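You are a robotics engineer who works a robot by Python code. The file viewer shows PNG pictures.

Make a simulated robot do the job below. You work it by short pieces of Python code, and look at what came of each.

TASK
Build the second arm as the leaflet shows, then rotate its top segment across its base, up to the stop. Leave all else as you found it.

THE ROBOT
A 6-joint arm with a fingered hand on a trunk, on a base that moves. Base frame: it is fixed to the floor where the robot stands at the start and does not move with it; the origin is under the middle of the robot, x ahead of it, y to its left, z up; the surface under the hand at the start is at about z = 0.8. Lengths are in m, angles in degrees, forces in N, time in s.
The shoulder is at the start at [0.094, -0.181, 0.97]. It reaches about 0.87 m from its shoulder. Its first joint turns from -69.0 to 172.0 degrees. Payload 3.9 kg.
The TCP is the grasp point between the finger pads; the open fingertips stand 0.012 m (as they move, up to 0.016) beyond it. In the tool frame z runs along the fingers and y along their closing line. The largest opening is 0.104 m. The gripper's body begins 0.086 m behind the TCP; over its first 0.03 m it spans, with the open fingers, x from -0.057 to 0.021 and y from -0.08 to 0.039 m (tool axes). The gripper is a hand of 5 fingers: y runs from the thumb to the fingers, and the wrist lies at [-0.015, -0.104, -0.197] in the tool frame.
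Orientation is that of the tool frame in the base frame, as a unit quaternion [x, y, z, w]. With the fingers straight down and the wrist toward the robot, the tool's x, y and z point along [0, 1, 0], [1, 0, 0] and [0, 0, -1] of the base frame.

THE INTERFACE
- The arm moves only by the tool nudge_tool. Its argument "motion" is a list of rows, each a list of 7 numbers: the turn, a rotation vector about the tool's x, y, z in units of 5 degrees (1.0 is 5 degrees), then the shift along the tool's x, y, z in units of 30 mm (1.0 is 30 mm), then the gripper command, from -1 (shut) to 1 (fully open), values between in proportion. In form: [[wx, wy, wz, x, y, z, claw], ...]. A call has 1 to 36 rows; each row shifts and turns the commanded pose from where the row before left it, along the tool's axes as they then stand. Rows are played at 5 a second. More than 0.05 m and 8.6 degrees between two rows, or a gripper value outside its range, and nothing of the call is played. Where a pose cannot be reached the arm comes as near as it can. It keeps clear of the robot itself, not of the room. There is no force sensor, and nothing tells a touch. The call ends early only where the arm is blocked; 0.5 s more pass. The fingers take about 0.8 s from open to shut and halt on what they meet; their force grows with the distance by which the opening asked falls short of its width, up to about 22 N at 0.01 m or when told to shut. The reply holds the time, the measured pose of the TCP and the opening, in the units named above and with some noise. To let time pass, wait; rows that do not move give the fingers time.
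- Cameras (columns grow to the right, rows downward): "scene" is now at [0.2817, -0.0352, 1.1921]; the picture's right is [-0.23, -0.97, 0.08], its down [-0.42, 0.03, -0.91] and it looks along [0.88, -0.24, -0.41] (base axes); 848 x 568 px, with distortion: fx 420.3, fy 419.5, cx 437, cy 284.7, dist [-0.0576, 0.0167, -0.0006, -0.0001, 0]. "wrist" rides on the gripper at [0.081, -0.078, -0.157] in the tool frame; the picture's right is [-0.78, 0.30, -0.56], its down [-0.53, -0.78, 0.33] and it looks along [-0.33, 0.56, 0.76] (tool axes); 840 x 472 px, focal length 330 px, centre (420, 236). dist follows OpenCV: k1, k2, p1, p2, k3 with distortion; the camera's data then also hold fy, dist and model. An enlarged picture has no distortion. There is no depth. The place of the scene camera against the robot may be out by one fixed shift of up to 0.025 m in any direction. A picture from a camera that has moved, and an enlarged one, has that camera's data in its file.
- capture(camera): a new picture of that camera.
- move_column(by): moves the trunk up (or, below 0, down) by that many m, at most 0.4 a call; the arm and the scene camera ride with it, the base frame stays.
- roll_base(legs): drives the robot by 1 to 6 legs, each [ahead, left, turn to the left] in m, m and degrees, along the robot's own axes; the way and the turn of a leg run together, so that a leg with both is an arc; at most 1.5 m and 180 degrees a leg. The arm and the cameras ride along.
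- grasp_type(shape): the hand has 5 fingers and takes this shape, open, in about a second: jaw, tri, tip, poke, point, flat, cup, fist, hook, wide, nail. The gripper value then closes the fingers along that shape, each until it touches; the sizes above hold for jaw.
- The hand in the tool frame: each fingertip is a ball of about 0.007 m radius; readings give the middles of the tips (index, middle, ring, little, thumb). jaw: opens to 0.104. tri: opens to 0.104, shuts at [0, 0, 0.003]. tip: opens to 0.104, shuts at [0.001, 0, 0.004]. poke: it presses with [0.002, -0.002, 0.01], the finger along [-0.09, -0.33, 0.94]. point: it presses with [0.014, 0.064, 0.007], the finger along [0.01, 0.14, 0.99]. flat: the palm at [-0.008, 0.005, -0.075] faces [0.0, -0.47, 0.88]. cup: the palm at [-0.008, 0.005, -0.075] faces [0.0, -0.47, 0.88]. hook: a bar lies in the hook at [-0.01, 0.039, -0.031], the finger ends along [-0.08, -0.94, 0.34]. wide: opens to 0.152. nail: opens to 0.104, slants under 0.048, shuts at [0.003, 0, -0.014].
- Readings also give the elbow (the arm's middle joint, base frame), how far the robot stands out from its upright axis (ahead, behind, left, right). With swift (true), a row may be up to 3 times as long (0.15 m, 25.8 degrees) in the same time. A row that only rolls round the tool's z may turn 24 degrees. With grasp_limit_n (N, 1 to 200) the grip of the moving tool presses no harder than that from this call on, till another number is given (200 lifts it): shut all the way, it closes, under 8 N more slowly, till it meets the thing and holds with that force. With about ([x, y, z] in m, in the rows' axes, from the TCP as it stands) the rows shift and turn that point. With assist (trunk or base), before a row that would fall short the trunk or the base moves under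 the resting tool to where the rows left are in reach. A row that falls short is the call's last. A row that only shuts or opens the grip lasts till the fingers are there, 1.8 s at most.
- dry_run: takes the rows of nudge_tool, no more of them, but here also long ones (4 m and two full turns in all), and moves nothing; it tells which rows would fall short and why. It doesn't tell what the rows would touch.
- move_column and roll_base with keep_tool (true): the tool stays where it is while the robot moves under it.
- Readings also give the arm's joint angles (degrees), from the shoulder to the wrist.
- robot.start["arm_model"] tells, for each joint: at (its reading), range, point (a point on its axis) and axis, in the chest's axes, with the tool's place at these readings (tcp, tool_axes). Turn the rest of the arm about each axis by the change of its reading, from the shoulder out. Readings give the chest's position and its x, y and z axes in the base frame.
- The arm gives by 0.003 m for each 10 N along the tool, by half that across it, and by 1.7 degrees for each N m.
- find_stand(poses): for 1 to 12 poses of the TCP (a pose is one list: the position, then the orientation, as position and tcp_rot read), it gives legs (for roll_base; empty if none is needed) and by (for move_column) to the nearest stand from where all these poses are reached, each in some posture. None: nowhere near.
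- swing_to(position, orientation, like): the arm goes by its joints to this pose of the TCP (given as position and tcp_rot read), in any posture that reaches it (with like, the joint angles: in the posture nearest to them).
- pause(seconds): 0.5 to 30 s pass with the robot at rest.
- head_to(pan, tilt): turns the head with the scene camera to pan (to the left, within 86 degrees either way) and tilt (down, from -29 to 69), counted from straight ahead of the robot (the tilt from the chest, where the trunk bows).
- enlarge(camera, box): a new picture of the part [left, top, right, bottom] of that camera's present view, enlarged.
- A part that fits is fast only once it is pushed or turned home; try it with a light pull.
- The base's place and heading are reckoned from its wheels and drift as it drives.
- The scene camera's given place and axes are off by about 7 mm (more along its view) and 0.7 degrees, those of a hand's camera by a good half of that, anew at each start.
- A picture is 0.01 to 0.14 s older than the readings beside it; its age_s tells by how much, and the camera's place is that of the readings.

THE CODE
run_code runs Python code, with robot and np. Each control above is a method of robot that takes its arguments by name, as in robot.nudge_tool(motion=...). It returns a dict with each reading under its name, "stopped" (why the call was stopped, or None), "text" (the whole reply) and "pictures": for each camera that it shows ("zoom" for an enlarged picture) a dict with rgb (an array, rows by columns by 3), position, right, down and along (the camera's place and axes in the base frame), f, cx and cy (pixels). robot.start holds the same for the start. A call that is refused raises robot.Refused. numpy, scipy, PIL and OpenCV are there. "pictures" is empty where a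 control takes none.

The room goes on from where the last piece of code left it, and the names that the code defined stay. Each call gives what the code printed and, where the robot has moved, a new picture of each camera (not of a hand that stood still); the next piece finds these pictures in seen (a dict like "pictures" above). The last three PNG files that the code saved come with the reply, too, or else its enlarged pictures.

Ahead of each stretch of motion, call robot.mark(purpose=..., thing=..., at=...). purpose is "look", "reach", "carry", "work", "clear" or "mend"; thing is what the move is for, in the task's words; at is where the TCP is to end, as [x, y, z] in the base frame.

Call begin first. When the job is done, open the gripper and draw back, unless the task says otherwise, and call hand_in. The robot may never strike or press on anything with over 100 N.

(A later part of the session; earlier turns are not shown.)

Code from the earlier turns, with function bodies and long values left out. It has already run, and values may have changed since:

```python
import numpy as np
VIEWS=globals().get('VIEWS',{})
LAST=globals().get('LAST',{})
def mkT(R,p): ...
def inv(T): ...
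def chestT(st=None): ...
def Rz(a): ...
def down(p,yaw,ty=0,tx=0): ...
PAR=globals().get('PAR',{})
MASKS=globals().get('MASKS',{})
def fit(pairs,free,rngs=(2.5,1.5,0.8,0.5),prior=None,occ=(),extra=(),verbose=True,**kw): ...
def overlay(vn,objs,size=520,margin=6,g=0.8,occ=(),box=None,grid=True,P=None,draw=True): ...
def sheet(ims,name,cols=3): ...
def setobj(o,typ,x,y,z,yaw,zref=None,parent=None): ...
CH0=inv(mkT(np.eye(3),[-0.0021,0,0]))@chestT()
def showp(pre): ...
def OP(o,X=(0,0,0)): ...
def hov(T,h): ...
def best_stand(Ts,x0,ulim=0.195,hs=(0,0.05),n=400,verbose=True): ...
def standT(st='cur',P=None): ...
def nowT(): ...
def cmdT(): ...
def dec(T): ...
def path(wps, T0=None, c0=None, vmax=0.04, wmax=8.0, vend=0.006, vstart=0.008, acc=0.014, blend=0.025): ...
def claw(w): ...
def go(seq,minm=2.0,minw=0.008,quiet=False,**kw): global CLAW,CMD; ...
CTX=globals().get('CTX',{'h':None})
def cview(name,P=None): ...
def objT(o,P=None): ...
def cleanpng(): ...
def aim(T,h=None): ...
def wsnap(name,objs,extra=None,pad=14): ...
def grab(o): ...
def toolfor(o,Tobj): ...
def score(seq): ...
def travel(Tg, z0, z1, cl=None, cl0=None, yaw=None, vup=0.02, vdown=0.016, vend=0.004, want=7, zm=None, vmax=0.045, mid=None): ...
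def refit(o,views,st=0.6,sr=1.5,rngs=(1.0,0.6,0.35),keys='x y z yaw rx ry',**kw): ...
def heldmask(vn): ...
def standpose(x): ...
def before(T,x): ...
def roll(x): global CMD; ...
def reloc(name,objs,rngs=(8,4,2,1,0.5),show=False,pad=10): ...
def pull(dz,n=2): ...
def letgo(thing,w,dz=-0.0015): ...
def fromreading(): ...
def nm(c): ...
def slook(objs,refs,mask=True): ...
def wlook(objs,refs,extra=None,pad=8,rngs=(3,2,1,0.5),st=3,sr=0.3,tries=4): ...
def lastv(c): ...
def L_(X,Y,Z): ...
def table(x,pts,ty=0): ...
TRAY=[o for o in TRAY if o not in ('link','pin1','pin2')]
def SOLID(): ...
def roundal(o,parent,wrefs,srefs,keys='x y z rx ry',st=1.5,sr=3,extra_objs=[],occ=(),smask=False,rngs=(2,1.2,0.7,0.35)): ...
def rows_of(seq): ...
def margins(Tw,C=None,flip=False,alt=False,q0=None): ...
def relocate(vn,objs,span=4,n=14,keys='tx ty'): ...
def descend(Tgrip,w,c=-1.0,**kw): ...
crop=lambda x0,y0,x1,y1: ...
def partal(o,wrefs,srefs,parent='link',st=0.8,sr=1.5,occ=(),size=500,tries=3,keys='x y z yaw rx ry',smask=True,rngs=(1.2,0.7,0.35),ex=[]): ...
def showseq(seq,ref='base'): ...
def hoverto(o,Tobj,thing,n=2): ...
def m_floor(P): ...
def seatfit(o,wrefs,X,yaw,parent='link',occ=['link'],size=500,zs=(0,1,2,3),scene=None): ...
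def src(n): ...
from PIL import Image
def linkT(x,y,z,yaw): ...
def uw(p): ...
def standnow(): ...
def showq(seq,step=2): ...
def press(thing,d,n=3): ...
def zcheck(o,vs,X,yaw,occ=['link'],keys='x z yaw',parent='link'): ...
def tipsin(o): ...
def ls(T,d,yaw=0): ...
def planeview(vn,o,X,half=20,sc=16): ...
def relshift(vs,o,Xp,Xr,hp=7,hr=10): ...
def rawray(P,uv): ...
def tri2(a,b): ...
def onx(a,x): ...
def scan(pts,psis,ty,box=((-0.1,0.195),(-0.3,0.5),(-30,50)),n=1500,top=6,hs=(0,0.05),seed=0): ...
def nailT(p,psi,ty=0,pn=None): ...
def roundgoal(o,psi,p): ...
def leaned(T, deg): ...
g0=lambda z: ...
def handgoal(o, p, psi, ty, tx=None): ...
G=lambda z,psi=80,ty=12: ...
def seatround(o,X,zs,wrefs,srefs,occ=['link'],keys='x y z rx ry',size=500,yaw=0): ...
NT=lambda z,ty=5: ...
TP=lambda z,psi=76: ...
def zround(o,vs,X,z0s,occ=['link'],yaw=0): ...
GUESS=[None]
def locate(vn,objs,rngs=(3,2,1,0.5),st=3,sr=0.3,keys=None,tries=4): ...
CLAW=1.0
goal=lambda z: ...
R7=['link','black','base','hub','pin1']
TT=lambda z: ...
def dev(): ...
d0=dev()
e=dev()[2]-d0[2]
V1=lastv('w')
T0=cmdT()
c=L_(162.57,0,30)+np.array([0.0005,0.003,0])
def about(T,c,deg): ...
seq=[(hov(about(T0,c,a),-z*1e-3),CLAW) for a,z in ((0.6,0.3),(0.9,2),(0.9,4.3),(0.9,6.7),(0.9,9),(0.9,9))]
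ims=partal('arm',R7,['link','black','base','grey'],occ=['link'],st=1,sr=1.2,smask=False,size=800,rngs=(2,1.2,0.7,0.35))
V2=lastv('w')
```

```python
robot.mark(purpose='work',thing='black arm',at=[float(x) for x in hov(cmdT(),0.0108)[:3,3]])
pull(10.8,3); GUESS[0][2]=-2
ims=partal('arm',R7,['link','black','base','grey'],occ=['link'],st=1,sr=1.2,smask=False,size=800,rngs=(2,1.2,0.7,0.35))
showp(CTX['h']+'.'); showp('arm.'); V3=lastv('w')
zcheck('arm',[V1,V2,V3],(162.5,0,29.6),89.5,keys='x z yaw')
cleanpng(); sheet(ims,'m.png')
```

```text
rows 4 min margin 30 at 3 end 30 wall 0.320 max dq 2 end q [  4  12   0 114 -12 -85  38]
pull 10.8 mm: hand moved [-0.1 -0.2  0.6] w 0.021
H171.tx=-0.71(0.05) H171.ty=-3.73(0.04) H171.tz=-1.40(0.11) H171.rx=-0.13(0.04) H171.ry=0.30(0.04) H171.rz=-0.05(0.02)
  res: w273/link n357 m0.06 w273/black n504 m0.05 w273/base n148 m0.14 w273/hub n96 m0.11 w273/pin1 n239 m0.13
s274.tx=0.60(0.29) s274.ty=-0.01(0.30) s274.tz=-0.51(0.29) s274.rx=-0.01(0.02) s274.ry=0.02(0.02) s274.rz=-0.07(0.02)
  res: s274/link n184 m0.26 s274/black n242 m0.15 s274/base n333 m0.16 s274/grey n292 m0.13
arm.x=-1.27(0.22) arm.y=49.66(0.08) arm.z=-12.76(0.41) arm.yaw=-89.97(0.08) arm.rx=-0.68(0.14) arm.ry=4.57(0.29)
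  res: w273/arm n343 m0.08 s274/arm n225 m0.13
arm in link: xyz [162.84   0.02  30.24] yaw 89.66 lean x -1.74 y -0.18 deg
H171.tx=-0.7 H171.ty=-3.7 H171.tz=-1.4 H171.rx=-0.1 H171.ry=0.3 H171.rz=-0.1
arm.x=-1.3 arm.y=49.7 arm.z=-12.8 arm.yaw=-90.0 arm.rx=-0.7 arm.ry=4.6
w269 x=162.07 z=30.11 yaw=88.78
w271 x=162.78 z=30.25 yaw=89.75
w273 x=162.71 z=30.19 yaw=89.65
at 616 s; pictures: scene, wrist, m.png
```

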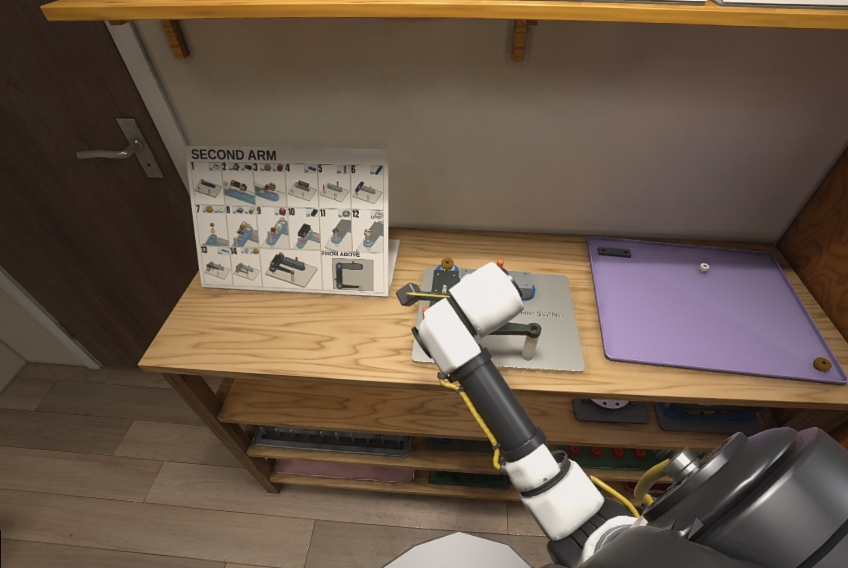

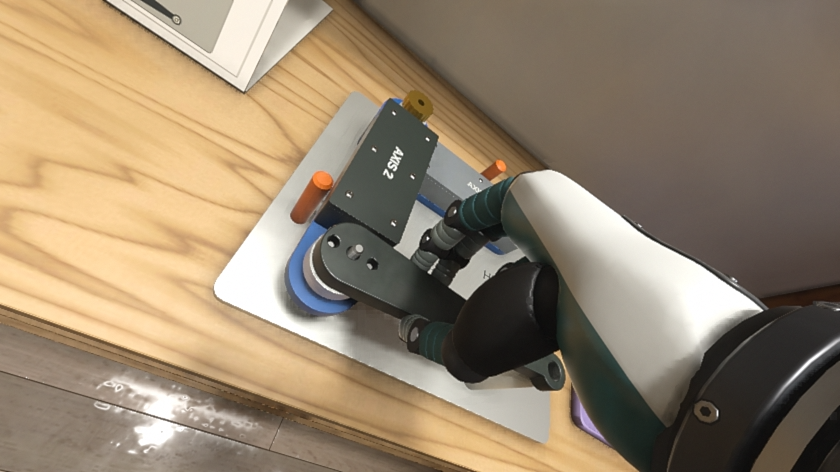

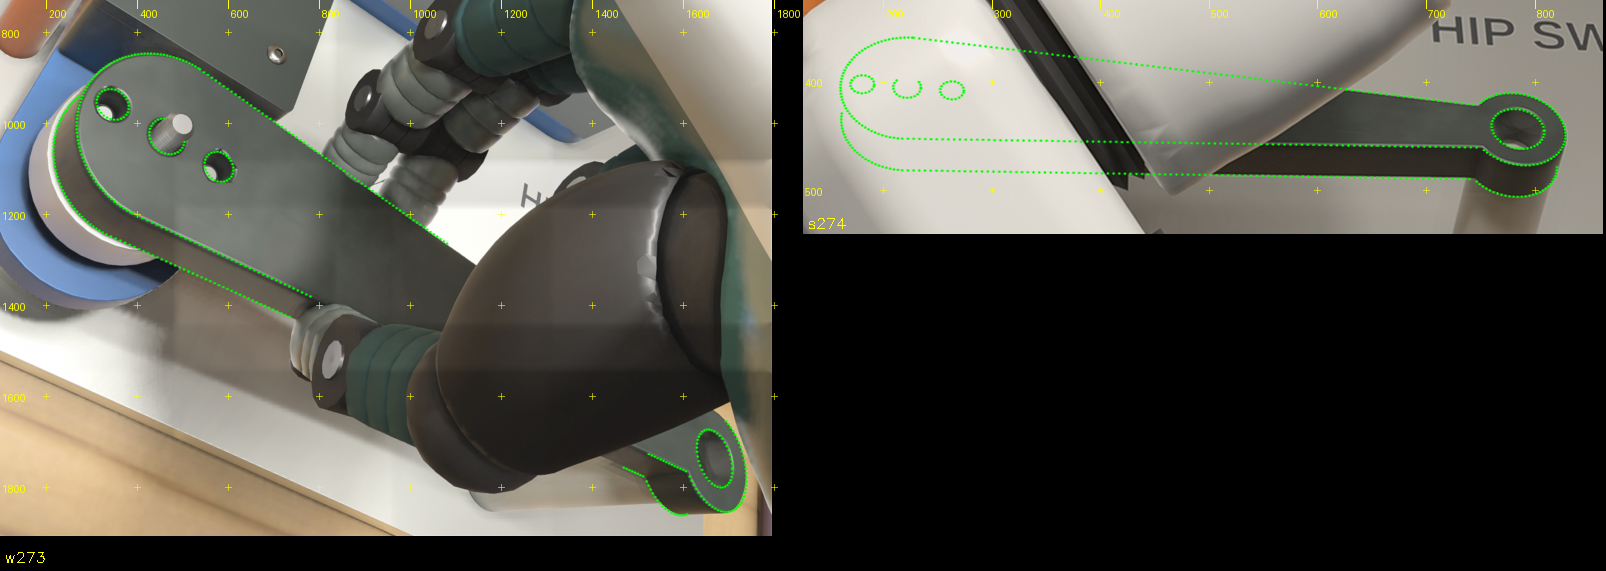

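```python
relshift([V2,V1,V3],'link',(162.57,-13,42.6),(126.7,16,37.6),hp=5,hr=5)
relshift([V2,V1,V3],'link',(162.57,12,42.6),(126.7,-16,37.6),hp=4,hr=5)
relshift([V2,V1,V3],'link',(162.57,160,42.6),(126.7,16,37.6),hp=9,hr=5)
ims=[planeview(v,'link',(162.57,0,42.6),30,8) for v in (V1,V2,V3)]
cleanpng(); Image.fromarray(np.hstack(ims)).save('m.png'); cview(V3)
```

```text
part [[-0.7400000095367432, -0.009999999776482582], [-0.07000000029802322, -0.029999999329447746]] ref [[0.009999999776482582, 0.009999999776482582], [0.019999999552965164, 0.009999999776482582]] diff (link x,y mm) [[-0.7599999904632568, -0.009999999776482582], [-0.09000000357627869, -0.03999999910593033]]
1 mm up looks like [-0.57  0.14]
part [[-0.25999999046325684, 0.11999999731779099], [-0.10000000149011612, -0.019999999552965164]] ref [[0.019999999552965164, 0.009999999776482582], [0.009999999776482582, 0.009999999776482582]] diff (link x,y mm) [[-0.2800000011920929, 0.10999999940395355], [-0.10999999940395355, -0.029999999329447746]]
1 mm up looks like [-0.57  0.3 ]
part [[2.240000009536743, -0.07999999821186066], [-0.3499999940395355, 0.5899999737739563]] ref [[0.009999999776482582, 0.009999999776482582], [0.019999999552965164, 0.009999999776482582]] diff (link x,y mm) [[2.2200000286102295, -0.07999999821186066], [-0.3799999952316284, 0.5799999833106995]]
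1 mm up looks like [-0.57  1.28]
at 616 s; pictures: m.png
```

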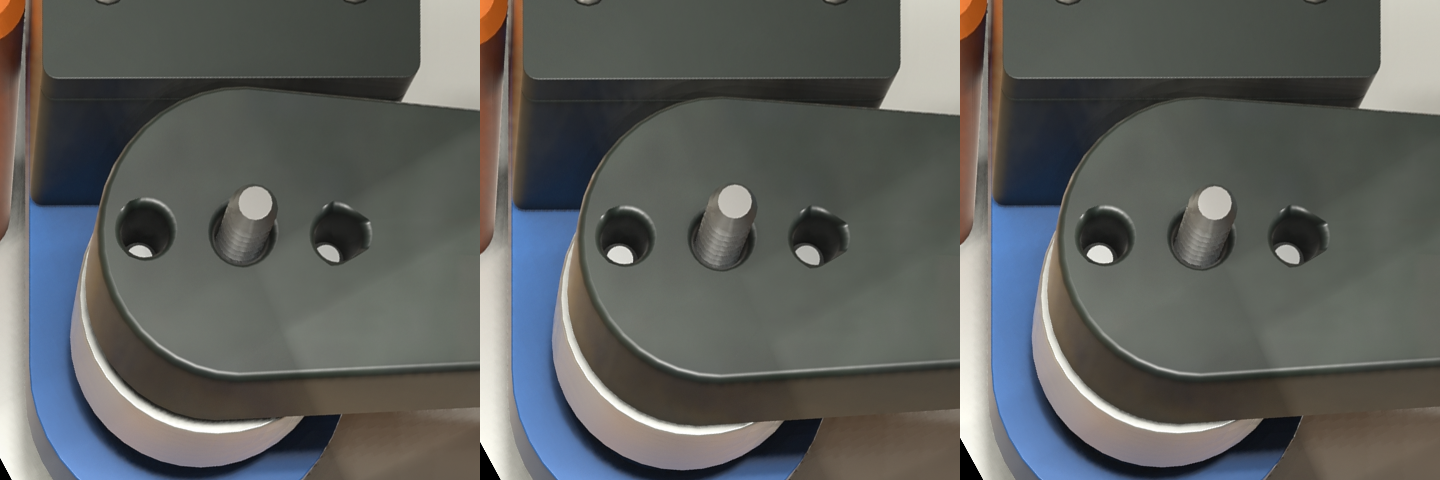

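```python
setobj('arm','arm',162.57,0,29.6,89.7,parent='link')
pbu=OP('bush',(0,0,19)); ppo=L_(163.4,160.5,50); pnu=OP('nutR',(0,0,13)); pel=L_(162.57,0,58)
ALL=list(range(-170,181,15))
res=scan([pbu,ppo,pnu],[ALL,list(range(-100,111,15)),ALL],[0,0,0],box=((-0.1,0.195),(-0.15,0.4),(-30,40)),n=350,top=4,hs=(0,0.04))
print('bush only'); res2=scan([pbu,ppo],[ALL,list(range(-100,111,15))],[0,0],box=((0,0.195),(0.1,0.35),(-10,30)),n=120,top=2,hs=(0,0.04))
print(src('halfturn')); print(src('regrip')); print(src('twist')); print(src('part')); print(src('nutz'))
```

```text
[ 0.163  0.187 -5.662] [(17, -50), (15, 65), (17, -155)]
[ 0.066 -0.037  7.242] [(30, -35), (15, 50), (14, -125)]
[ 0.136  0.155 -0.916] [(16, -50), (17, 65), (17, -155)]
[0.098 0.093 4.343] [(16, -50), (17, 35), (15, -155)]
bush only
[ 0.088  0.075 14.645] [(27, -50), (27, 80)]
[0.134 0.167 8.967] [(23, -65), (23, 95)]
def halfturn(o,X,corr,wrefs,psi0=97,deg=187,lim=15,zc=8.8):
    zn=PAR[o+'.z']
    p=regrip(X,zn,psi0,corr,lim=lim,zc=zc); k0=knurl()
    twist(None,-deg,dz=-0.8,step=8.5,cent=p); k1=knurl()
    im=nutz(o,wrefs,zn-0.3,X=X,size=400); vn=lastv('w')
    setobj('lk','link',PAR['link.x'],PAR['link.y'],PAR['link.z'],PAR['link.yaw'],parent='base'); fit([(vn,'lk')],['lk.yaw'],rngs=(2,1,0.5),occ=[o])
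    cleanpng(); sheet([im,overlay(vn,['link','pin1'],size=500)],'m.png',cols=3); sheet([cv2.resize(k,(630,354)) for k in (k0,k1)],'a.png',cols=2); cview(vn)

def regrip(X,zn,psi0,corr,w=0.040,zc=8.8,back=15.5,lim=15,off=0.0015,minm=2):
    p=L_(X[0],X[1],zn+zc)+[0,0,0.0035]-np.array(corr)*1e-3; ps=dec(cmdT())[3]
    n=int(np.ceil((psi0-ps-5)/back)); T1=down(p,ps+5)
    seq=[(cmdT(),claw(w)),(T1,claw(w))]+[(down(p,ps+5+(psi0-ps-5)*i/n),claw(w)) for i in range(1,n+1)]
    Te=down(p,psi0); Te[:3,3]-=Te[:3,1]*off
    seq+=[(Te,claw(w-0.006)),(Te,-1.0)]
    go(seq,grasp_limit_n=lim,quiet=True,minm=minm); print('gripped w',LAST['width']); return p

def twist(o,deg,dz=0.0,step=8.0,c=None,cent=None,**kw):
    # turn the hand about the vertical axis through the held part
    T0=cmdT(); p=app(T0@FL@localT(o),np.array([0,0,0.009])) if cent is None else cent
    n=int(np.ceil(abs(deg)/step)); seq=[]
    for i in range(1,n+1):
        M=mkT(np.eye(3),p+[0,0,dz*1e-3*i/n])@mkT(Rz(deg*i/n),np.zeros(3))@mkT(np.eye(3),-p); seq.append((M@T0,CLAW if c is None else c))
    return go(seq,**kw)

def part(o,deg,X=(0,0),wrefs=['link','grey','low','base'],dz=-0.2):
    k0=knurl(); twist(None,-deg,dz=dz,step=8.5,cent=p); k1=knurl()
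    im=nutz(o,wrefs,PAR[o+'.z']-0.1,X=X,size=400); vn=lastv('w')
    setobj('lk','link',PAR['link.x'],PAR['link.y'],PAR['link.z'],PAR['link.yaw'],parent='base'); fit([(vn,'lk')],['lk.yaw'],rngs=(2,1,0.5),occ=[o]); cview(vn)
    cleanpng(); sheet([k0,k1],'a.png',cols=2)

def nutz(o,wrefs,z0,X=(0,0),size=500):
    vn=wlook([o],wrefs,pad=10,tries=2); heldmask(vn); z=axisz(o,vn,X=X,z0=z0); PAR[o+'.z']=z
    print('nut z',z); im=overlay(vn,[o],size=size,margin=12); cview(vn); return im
at 616 s; pictures: none, as the robot has not moved
```

```python
pts=[('bush',pbu),('post',ppo),('nutR',pnu),('elbow',pel)]
for x in [(0.066,-0.037,7.2),(0.05,-0.02,6)]:
    print(x); table(x,pts)
def yawrange(x,p,thr=5):
    P=np.arange(-200,171,10); q,m,wall,E,W=margins(np.array([down(p,ps) for ps in P]),standpose(x)@CH0); s=np.minimum(m,wall*700)
    ok=(s>thr)&~((q[:,1]<3)&(q[:,3]>119)); best=(0,0,0); i=0
    while i<len(P):
        if ok[i]:
            j=i
            while j+1<len(P) and ok[j+1] and np.abs(q[j+1]-q[j]).max()<30: j+=1
            if P[j]-P[i]>best[0]: best=(P[j]-P[i],P[i],P[j],s[i:j+1].mean())
            i=j+1
        else: i+=1
    return best
rng=np.random.default_rng(0); out=[]
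for i in range(500):
    x=np.array([rng.uniform(-0.15,0.19),rng.uniform(-0.1,0.7),rng.uniform(-30,50)]); out.append((yawrange(x,pel),x))
out.sort(key=lambda o:-o[0][0])
for b,x in out[:12]: print(x.round(3),np.round(b).tolist())
```

```text
(0.066, -0.037, 7.2)
psi    -170 -160 -150 -140 -130 -120 -110 -100  -90  -80  -70  -60  -50  -40  -30  -20  -10    0   10   20   30   40   50   60   70   80   90  100  110  120  130  140  150
bush      .    .    .    .    .    .    .    .    .    .   -7   18   27   30   27   19   -2   -8    .    .    .    .    .    .    .    .    .    .    .    .    .    .    .
post      .    .    .    .    .    .   -6   -3   -4   -6   -7   -7   -8   -8   -7   -6   -4   -1    1    5    9   12   15   12    9    5    1   -2   -6    .    .    .    .
nutR     -6   -3    0    4   10    8   -6    .    .    .    .    .    .    .    .    .    .    .    .    .    .    .    .    .    .    .    .    .    .    .    .    .   -7
elbow     .    .    .    .    .    .    .    .    .    .    .    .    .    .    .    .    .    .    .   -8   -5   -3    0    1    3    5    6    6    .    .    .    .    .
(0.05, -0.02, 6)
psi    -170 -160 -150 -140 -130 -120 -110 -100  -90  -80  -70  -60  -50  -40  -30  -20  -10    0   10   20   30   40   50   60   70   80   90  100  110  120  130  140  150
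bush      .    .    .    .    .    .    .    .    .    .    .    .   -7    .   -8    .    .    .    .    .    .    .    .    .    .    .    .    .    .    .    .    .    .
post      .    .    .    .    .    .   -5   -2   -3   -4   -5   -5   -5   -5   -4   -3    0    1    5    8   12   15   15   12    9    6    2   -2   -6    .    .    .    .
nutR     -4   -2    0    3    9   16   10   -5    .    .    .    .    .    .    .    .    .    .    .    .    .    .    .    .    .    .    .    .    .    .    .    .    .
elbow     .    .    .    .    .    .    .    .    .    .    .    .    .    .    .    .    .    .   -8   -6   -3   -1    0    3    5    6    7    .    .    .    .    .    .
[-0.046  0.414 -8.431] [220.0, -140.0, 80.0, 20.0]
[  0.015   0.619 -23.119] [210.0, -150.0, 60.0, 24.0]
[-0.11   0.242 19.889] [210.0, -120.0, 90.0, 27.0]
[-0.042  0.201  9.536] [210.0, -100.0, 110.0, 19.0]
[ -0.04    0.537 -11.974] [200.0, -140.0, 60.0, 26.0]
[-0.104  0.15  27.273] [200.0, -110.0, 90.0, 28.0]
[ -0.004   0.574 -23.494] [200.0, -140.0, 60.0, 22.0]
[-0.046  0.085 22.061] [200.0, -100.0, 100.0, 23.0]
[ -0.022   0.467 -11.526] [200.0, -120.0, 80.0, 22.0]
[-0.004  0.009 23.095] [200.0, -90.0, 110.0, 18.0]
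[-0.019  0.039 30.974] [200.0, -80.0, 120.0, 24.0]
[-0.051  0.532 -8.015] [200.0, -140.0, 60.0, 27.0]
at 616 s; pictures: none, as the robot has not moved
```

```python
table((0.088,0.075,14.6),pts); table((0.08,0.1,18),pts)
out=[]
for i in range(400):
    x=np.array([rng.uniform(-0.12,0.03),rng.uniform(0.0,0.3),rng.uniform(-5,25)])
    P=np.arange(-170,-49,10); q,m,wall,E,W=margins(np.array([down(pnu+[0,0,h],ps) for ps in P for h in (0,0.04)]),standpose(x)@CH0); s=np.minimum(m,wall*700).reshape(-1,2).min(1)
    if s.max()>9: out.append((yawrange(x,pel),x,s.max(),P[s.argmax()]))
out.sort(key=lambda o:-o[0][0]-o[2])
for b,x,s,p_ in out[:8]: print(x.round(3),np.round(b).tolist(),round(s),p_)
```

```text
psi    -170 -160 -150 -140 -130 -120 -110 -100  -90  -80  -70  -60  -50  -40  -30  -20  -10    0   10   20   30   40   50   60   70   80   90  100  110  120  130  140  150
bush      .    .    .    .    .    .    .    .    .   11   22   27   27   23   17    6    .    .    .    .    .    .    .    .    .    .    .    .    .    .    .    .    .
post      .    .    .    .    .    .    .    .   -5    0    4    8    8   10   13   16   16   14   13   12   13   14   16   19   23   26   19   10    2   -5    .    .    .
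nutR      .    .    .    .    .    .    .    .    .    .    .    .    .    .    .    .    .    .    .    .    .    .    .    .    .    .    .    .    .    .    .    .    .
elbow     .    .    .    .    .    .    .   -6   -2   -4   -5   -5   -6   -6   -6   -5   -3   -1    2    5    9   13   15   13   10    7    3    0   -4    .    .    .    .
psi    -170 -160 -150 -140 -130 -120 -110 -100  -90  -80  -70  -60  -50  -40  -30  -20  -10    0   10   20   30   40   50   60   70   80   90  100  110  120  130  140  150
bush      .    .    .    .    .    .    .    .    .    .    6   13   13    8   -5    .    .    .    .    .    .    .    .    .    .    .    .    .    .    .    .    .    .
post      .    .    .    .    .    .    .    .    .   -5    0    3    6    9   12   13   11    9    9    8    .    .    .    .    9   22   29   24   14    4   -5    .    .
nutR      .    .    .    .    .    .    .    .    .    .    .    .    .    .    .    .    .    .    .    .    .    .    .    .    .    .    .    .    .    .    .    .    .
elbow     .    .    .    .    .    .    .    .   -4    1    0    0    0    0    0    2    4    7   11   15   18   17   17   15   13   10    6    1   -3   -8    .    .    .
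[ 0.004  0.074 15.225] [230.0, -110.0, 120.0, 13.0] 10 -140
[-0.029  0.12   9.446] [200.0, -100.0, 100.0, 14.0] 17 -100
[-0.029  0.135  8.263] [200.0, -100.0, 100.0, 14.0] 17 -90
[-0.025  0.089 13.504] [200.0, -100.0, 100.0, 15.0] 14 -120
[-0.019  0.069 16.247] [200.0, -100.0, 100.0, 16.0] 10 -130
[-0.054  0.111 15.601] [190.0, -100.0, 90.0, 21.0] 9 -100
[ 0.005  0.131 11.52 ] [190.0, -90.0, 100.0, 14.0] 9 -120
[-0.022  0.04  18.879] [190.0, -90.0, 100.0, 18.0] 9 -140
at 616 s; pictures: none, as the robot has not moved
```

```python
letgo('black arm',0.038,dz=-0.0015)
Pbu=[down(OP('bush',(0,0,15.5+3.5)),-50),down(OP('arm',(160.5,0,1+15.5+3.5)),75)]
xs=best_stand(Pbu,(0.088,0.075,14.6),hs=(0,0.04),n=250)
Th=hov(Pbu[0],0.042); Tb=before(Th,xs); print(dec(Th).round(3),dec(Tb).round(3),uw(Tb[:3,3]),margins(np.array([Tb]),standT()@chestT())[1:3])
x0=standnow(); print(x0)
for t in np.linspace(0,1,5):
    x=x0+(xs-x0)*t; T=standpose(x)@inv(standpose(xs))@Th; print(uw(T[:3,3]),(inv(objT('base'))@T)[:3,3].round(3),margins(np.array([T]),standpose(x)@CH0)[1:3])
seq=travel(Tb,0.925,0.875,cl=claw(0.04),want=13,zm=0.915)
showseq(seq); print(score(seq)); print(len(seq),robot.dry_run(motion=rows_of(seq[:36]))['text'][:150])
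```

```text
rows 1 min margin 29 at 0 end 29 wall 0.320 max dq 1 end q [  3  12   0 115 -12 -85  38]
[ 0.07   0.019 20.166] [29. 29.]
[  0.635  -0.63    0.865 -50.      0.      0.   ] [  0.595  -0.486   0.865 -58.991   0.      0.   ] [ 0.745 -0.188  0.865] (array([28.908]), array([0.1597]))
[ 0.0322  0.2497 11.1755]
[ 0.745 -0.188  0.865] [0.464 0.    0.055] (array([28.6158]), array([0.1597]))
[ 0.771 -0.218  0.865] [0.493 0.026 0.055] (array([28.6158]), array([0.1329]))
[ 0.796 -0.246  0.865] [0.521 0.051 0.055] (array([28.6158]), array([0.1074]))
[ 0.82  -0.274  0.865] [0.549 0.075 0.055] (array([28.6158]), array([0.083]))
[ 0.842 -0.302  0.865] [0.576 0.098 0.055] (array([28.6158]), array([0.0599]))
bend [ 0.029  0.021  0.    -5.511]
[44, -164, 99]-26 [55, -158, 112]-28 [80, -144, 113]-31 [116, -124, 111]-35 [154, -102, 109]-40 [193, -81, 107]-44 [232, -63, 103]-48 [274, -51, 97]-50 [315, -40, 90]-52 [357, -28, 83]-54 [395, -18, 77]-56 [425, -10, 72]-57 [448, -4, 67]-58 [462, 0, 62]-59 [464, 0, 55]-59
(np.float64(18.440866327103013), np.float64(0.15971971365836402), np.float64(8.82928982687045))
15 every row is in reach
fingertips at the last pose, as now bent (base frame): [[0.612, -0.517, 0.861], [0.597, -0.526, 0.861], [0.566, -0.507, 0.921],
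at 617 s; pictures: scene, wrist
```

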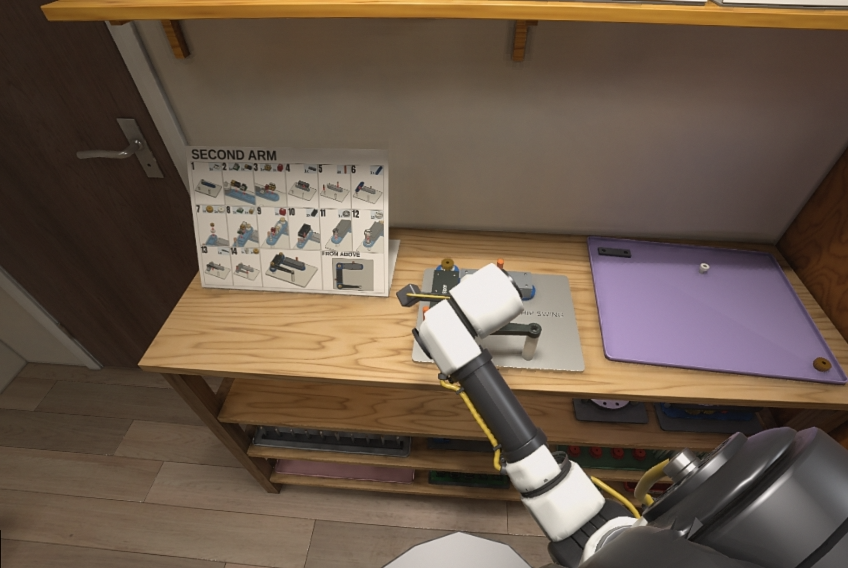

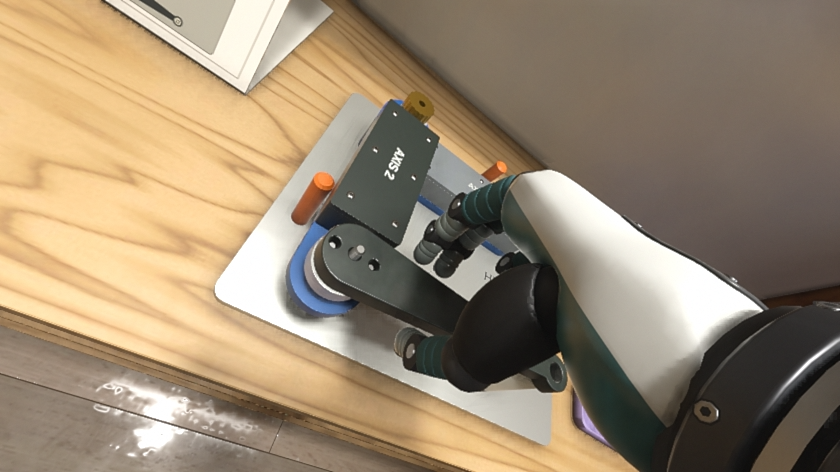

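```python
robot.mark(purpose='reach',thing='white bush',at=[float(x) for x in Pbu[0][:3,3]])
go(seq)
roll(xs)
s=nm('s'); reloc(s,['base','low','grey','pin2'])
OC=SOLID()+['black','hub','arm']
fit([(s,'link'),(s,'black')],['link.yaw'],rngs=(2,1,0.5),occ=OC)
fit([(s,'arm')],['arm.yaw','arm.z'],rngs=(2,1,0.5),occ=OC)
GUESS[0]=[1.5,-2.5,-0.5]
vn=wlook(['bush'],['bush'],st=4)
cleanpng(); sheet([overlay(s,['link','black','base','arm'],size=1000,occ=OC)],'reloc.png'); sheet([overlay(vn,['bush'],size=500,margin=15)],'m.png')
```

```text
rows 15 min margin 18 at 9 end 29 wall 0.160 max dq 9 end q [  1  62   0  59  34 -51  56]
t 621.5 pos [ 596.1 -485.3  865.1] yaw -58.7 z-axis [ 0.002  0.001 -1.   ] w 0.0403 q [-3.4, 63.6, 0.0, 62.3, 35.0, -50.5, 60.4] stopped None
   meas-cmd mm [1.17 0.74 0.09] deg(tool) [-0.03  0.11 -0.32]
leg [-0.122 -0.199  8.991] asked [ 0.071 -0.021] 19.7 got [0.0756, -0.011, 19.6] None
getcmd n 60 rms 0.48 vs tracked mm [-0.04  0.01 -0.84] deg [-0.07 -0.06 -0.06] reading-cmd [ 0.04 -0.01  0.84]
t 624.1 pos [ 639.6 -617.6  864.9] yaw -49.6 z-axis [ 0.002  0.001 -1.   ] w 0.0403 q [-3.5, 63.7, 0.0, 62.5, 35.0, -50.6, 60.5] stopped None
S14.tx=1.24(0.05) S14.ty=12.50(0.04) S14.rz=0.57(0.02)
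  res: s275/base n361 m0.09 s275/low n191 m0.07 s275/grey n573 m0.18 s275/pin2 n145 m0.20
link.yaw=-90.56(0.02)
  res: s275/link n335 m0.13 s275/black n428 m0.23
arm.yaw=89.83(0.04) arm.z=30.31(0.09)
  res: s275/arm n477 m0.13
H172.tx=0.98(0.24) H172.ty=-2.31(0.68) H172.tz=0.43(1.03) H172.rx=-0.00(0.27) H172.ry=0.04(0.26) H172.rz=-0.00(0.30)
  res: w276/bush n168 m0.06
at 624 s; pictures: scene, wrist, reloc.png, m.png
```

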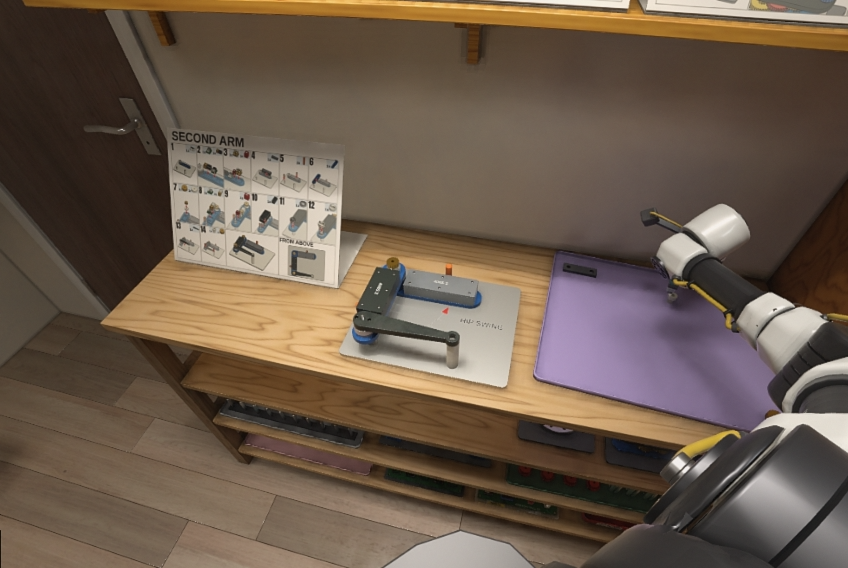

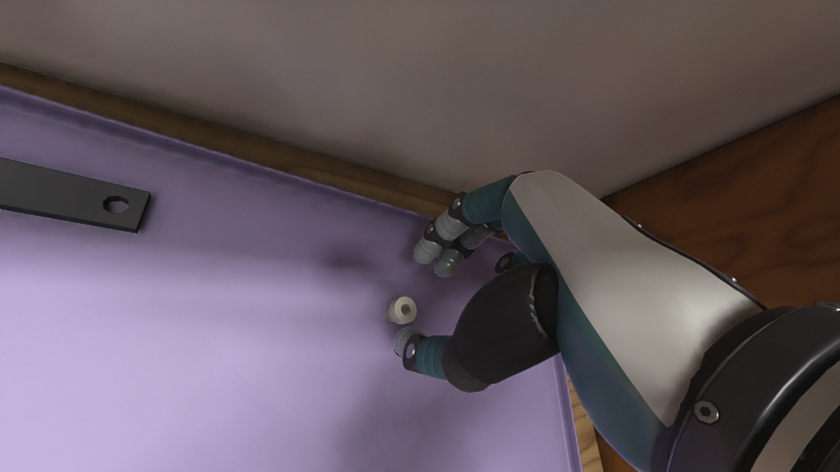

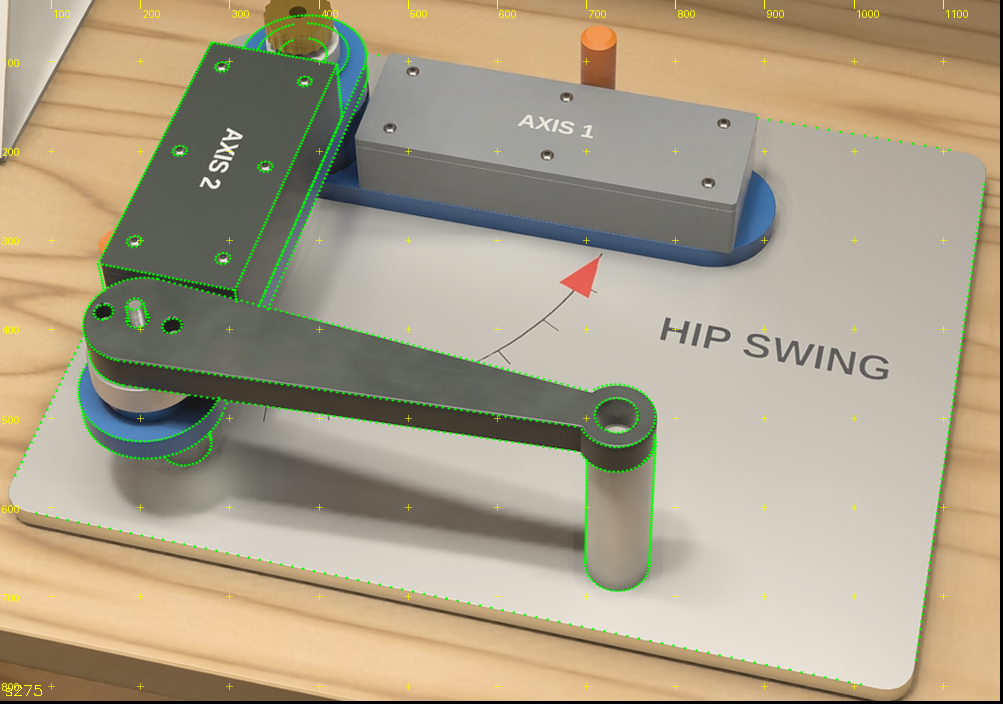

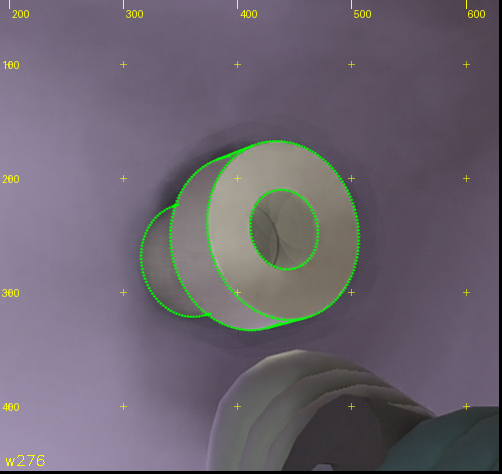

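```python
cview(vn)
PB=(-0.0002,0.0015,0.0037)
Tgp=nailT(OP('bush',(0,0,15.3)),-50,0,PB); Tg=aim(Tgp)
robot.mark(purpose='reach',thing='white bush',at=[float(x) for x in Tg[:3,3]])
w=0.028
go(path([(hov(Tg,0.024),claw(w),0.012),(hov(Tg,0.008),claw(w),0.009)],vmax=0.014,vend=0.004,blend=0.008))
vn=wlook(['bush'],['bush'],st=2); tipsin('bush'); showp(CTX['h']+'.')
s=slook(['bush'],['base','grey','black']); MASKS[s]=[]
cleanpng(); sheet([overlay(vn,['bush'],size=500,margin=15),overlay(s,['bush'],size=500,margin=25)],'m.png'); cview(vn)
```

```text
rows 4 min margin 29 at 3 end 29 wall 0.062 max dq 6 end q [  6  57   0  50  30 -47  52]
t 625.2 pos [ 633.5 -626.5  831.1] yaw -50.0 z-axis [ 0.001  0.003 -1.   ] w 0.0263 q [2.4, 58.2, 0.0, 54.3, 31.2, -47.3, 55.4] stopped None
   meas-cmd mm [0.13 0.05 0.53] deg(tool) [0.09 0.12 0.02]
H173.tx=0.92(0.10) H173.ty=-2.34(0.54) H173.tz=-0.39(0.79) H173.rx=0.02(0.27) H173.ry=0.04(0.26) H173.rz=0.00(0.30)
  res: w277/bush n170 m0.05
[[18.7, -9.6, 22.4], [6.4, -20.8, 22.5], [-14.6, 17.5, 23.6]]
H173.tx=0.9 H173.ty=-2.3 H173.tz=-0.4 H173.rx=0.0 H173.ry=0.0 H173.rz=0.0
s278.tx=0.55(0.26) s278.ty=0.16(0.29) s278.tz=-0.25(0.27) s278.rx=-0.03(0.02) s278.ry=0.02(0.02) s278.rz=-0.02(0.02)
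  res: s278/base n361 m0.13 s278/grey n575 m0.08 s278/black n439 m0.11
at 625 s; pictures: scene, wrist, m.png
```

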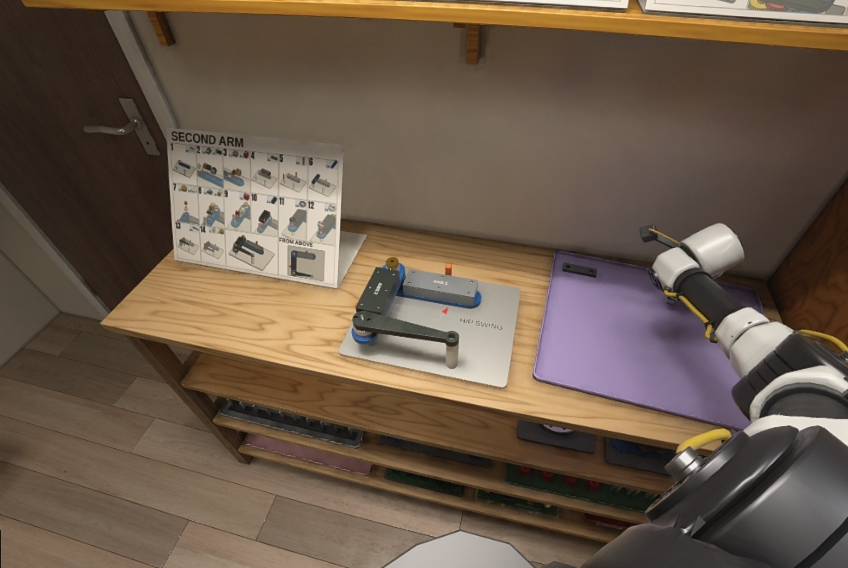

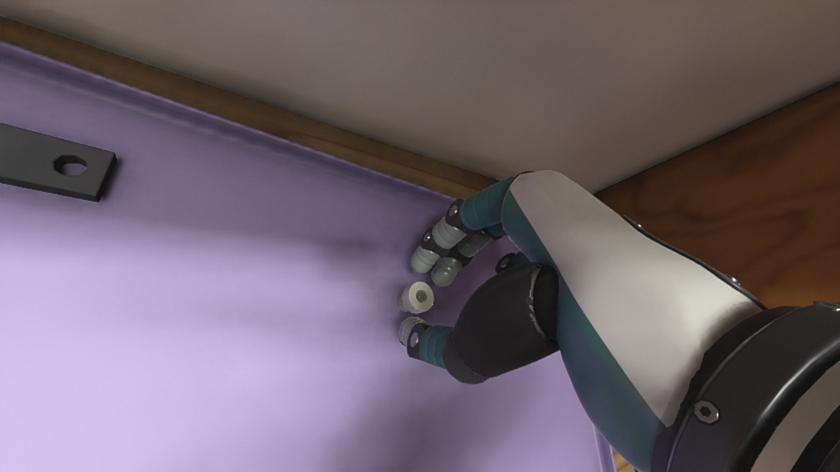

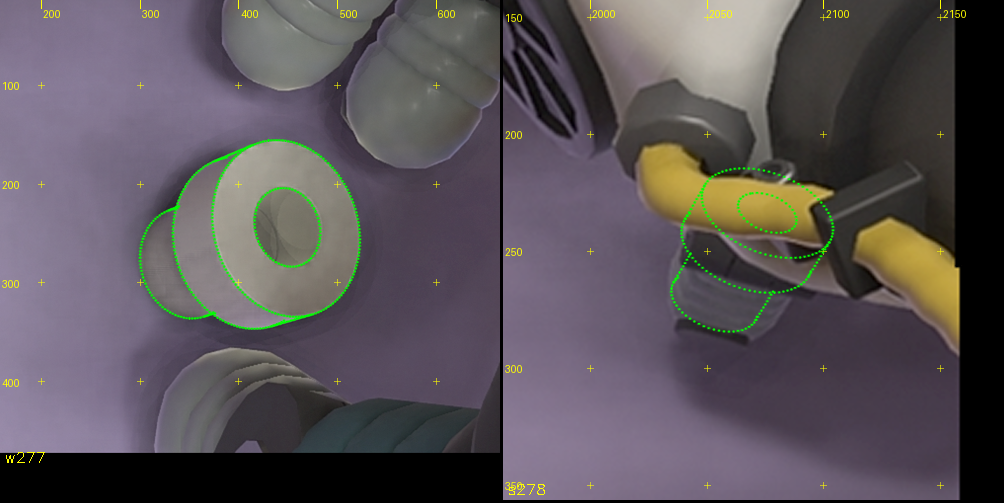

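```python
T0=cmdT(); Tg=hov(T0,-0.0074)
go([(hov(T0,-0.003),claw(w)),(hov(T0,-0.0062),claw(w)),(Tg,claw(w)),(Tg,-1.0)],grasp_limit_n=12)
print(LAST['width'],np.round(np.array(LAST['fingertips'])*1e3,1).tolist())
hprev=CTX['h']; fromreading(); vn=wsnap(nm('w'),['bush']); heldmask(vn); h=VIEWS[vn]['halt']
for k in ('tx','ty','tz','rx','ry','rz'): PAR[h+'.'+k]=PAR[hprev+'.'+k]
cview(vn); refit('bush',[vn],st=1.5,sr=5,rngs=(3,2,1,0.5,0.35),keys='x y z rx ry'); cview(vn); tipsin('bush')
im=overlay(vn,['bush'],size=600,margin=15); cview(vn); grab('bush'); TRAY.remove('bush')
cleanpng(); sheet([im],'m.png')
```

```text
rows 4 min margin 29 at 2 end 29 wall 0.063 max dq 4 end q [  7  56   0  49  29 -46  52]
t 627.6 pos [ 634.2 -626.9  822.8] yaw -50.0 z-axis [ 0.002  0.001 -1.   ] w 0.0086 q [4.1, 56.9, 0.0, 52.1, 30.1, -46.4, 54.1] stopped None
   meas-cmd mm [ 0.83 -0.35 -0.37] deg(tool) [-0.01  0.08  0.02]
0.0086 [[8.2, 8.6, 3.7], [-9.5, 11.7, 4.1], [-24.9, -7.0, -60.6], [-36.3, -7.0, -66.8], [-0.3, -14.0, 2.6]]
bush.x=632.54(0.23) bush.y=-629.36(0.65) bush.z=-0.53(0.86) bush.rx=-0.06(0.87) bush.ry=1.26(0.76)
  res: w279/bush n109 m0.05
[[13.2, -0.9, 15.9], [1.7, -14.6, 15.2], [-7.8, 11.0, 16.6]]
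bush.x=-0.8 bush.y=-1.7 bush.z=-19.3 bush.yaw=50.0 bush.rx=-1.0 bush.ry=0.7
at 628 s; pictures: scene, wrist, m.png
```

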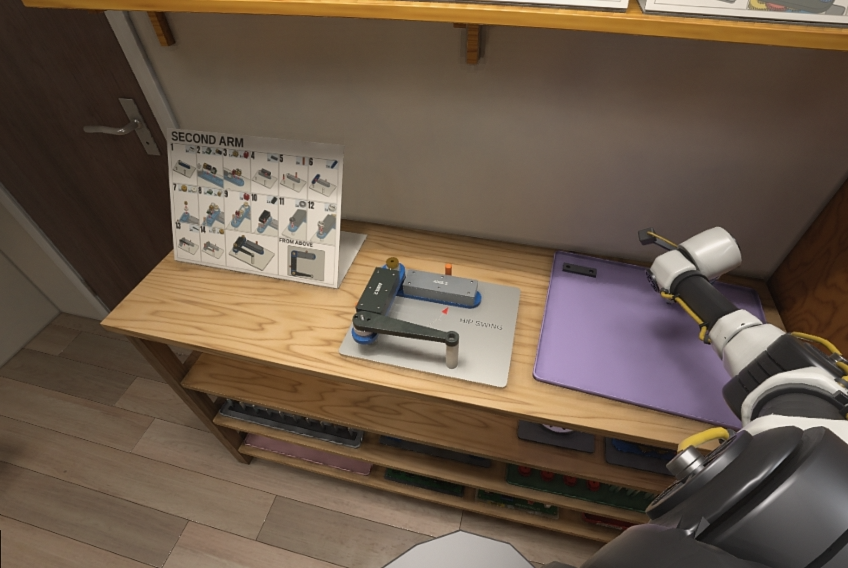

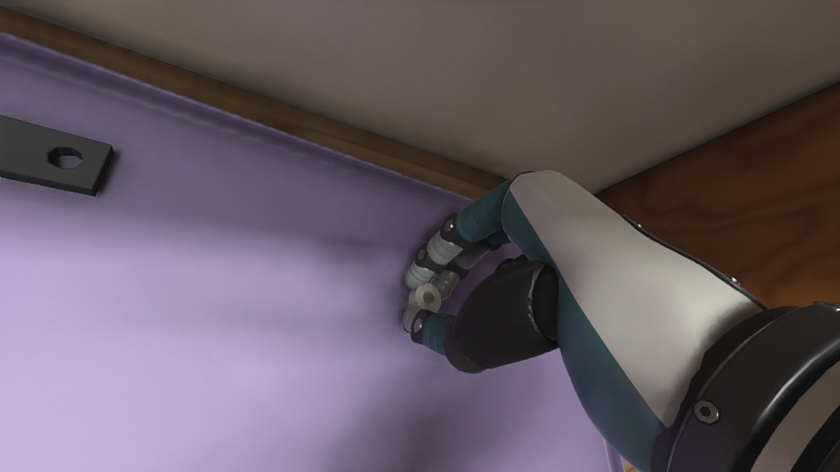

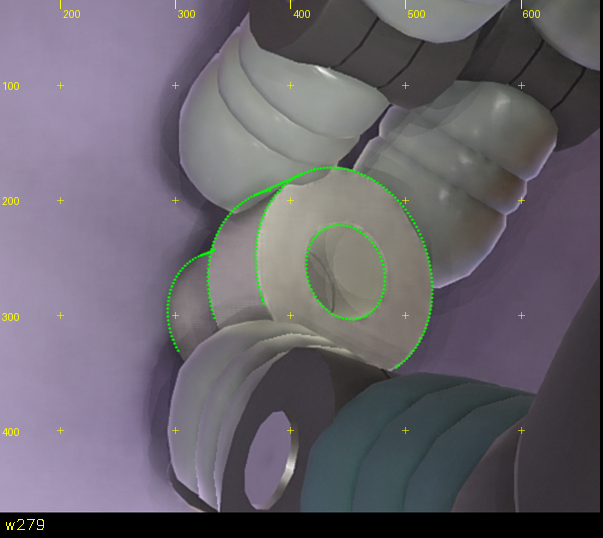

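```python
goal=lambda z:roundgoal('bush',75,OP('arm',(160.53,0,z)))
Tg=toolfor('bush',goal(19)); Tg[:3,3]-=np.array([1.5,-3,-0.7])*1e-3; print(dec(Tg).round(3))
seq=travel(Tg,0.865,0.932,yaw=75,zm=0.90,want=13,vmax=0.04)
showseq(seq); sc=score(seq); print(sc); assert sc[0]>9
robot.mark(purpose='carry',thing='white bush',at=[float(x) for x in Tg[:3,3]])
go(seq); GUESS[0]=[1.5,-3,-0.7]
R8=['arm','base','grey','black','link']
ims=roundal('bush','arm',R8,['arm','base','grey','black'],occ=['arm'],st=1.5,sr=4)
showp(CTX['h']+'.'); showp('bush.'); tipsin('bush')
cleanpng(); sheet(ims+[overlay(lastv('w'),R8,size=700,occ=OC+['bush'])],'m.png'); cview(lastv('w'))
```

```text
[ 0.574 -0.136  0.921 75.    -0.743  1.021]
bend [0.07  0.051 0.    4.876]
[574, 95, 27]-50 [571, 94, 46]-49 [554, 89, 57]-45 [525, 80, 61]-38 [493, 69, 65]-31 [460, 59, 69]-23 [428, 49, 73]-15 [395, 38, 77]-8 [363, 28, 81]0 [331, 18, 85]7 [299, 7, 89]15 [276, -12, 93]23 [259, -35, 97]30 [241, -58, 102]38 [223, -81, 106]46 [206, -104, 110]53 [189, -126, 114]61 [175, -145, 118]67 [164, -159, 120]72 [157, -168, 119]75 [156, -169, 111]75
(np.float64(15.130530100966565), np.float64(0.0630975914572094), np.float64(10.753372432037708))
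rows 21 min margin 15 at 6 end 31 wall 0.063 max dq 11 end q [  8  42   0 113  70 -83 -34]
t 633.0 pos [ 573.4 -135.2  922.7] yaw 75.2 z-axis [-0.012  0.018 -1.   ] w 0.0078 q [7.5, 43.6, 0.0, 113.7, 70.8, -82.6, -33.8] stopped None
   meas-cmd mm [-0.98  0.99  1.51] deg(tool) [-0.06 -0.1  -0.16]
H175.tx=1.72(0.06) H175.ty=-3.06(0.08) H175.tz=1.15(0.13) H175.rx=0.13(0.03) H175.ry=0.04(0.04) H175.rz=0.20(0.02)
  res: w280/arm n313 m0.10 w280/base n121 m0.11 w280/grey n271 m0.04 w280/black n16 m0.12 w280/link n125 m0.05
s281.tx=0.59(0.20) s281.ty=0.24(0.30) s281.tz=-0.25(0.24) s281.rx=-0.02(0.02) s281.ry=0.01(0.02) s281.rz=-0.03(0.02)
  res: s281/arm n457 m0.13 s281/base n340 m0.14 s281/grey n266 m0.13 s281/black n426 m0.14
bush.x=-1.34(0.15) bush.y=-1.52(0.20) bush.z=-19.78(0.24) bush.rx=-0.94(0.50) bush.ry=3.32(0.56)
  res: w280/bush n115 m0.09 s281/bush n148 m0.21
bush in arm: xyz [161.03   0.15  20.36] yaw -118.60 lean x -2.44 y -0.33 deg
H175.tx=1.7 H175.ty=-3.1 H175.tz=1.2 H175.rx=0.1 H175.ry=0.0 H175.rz=0.2
bush.x=-1.3 bush.y=-1.5 bush.z=-19.8 bush.yaw=50.0 bush.rx=-0.9 bush.ry=3.3
[[13.0, 0.4, 15.8], [1.5, -14.6, 16.3], [-8.0, 11.1, 16.4]]
at 633 s; pictures: scene, wrist, m.png
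```

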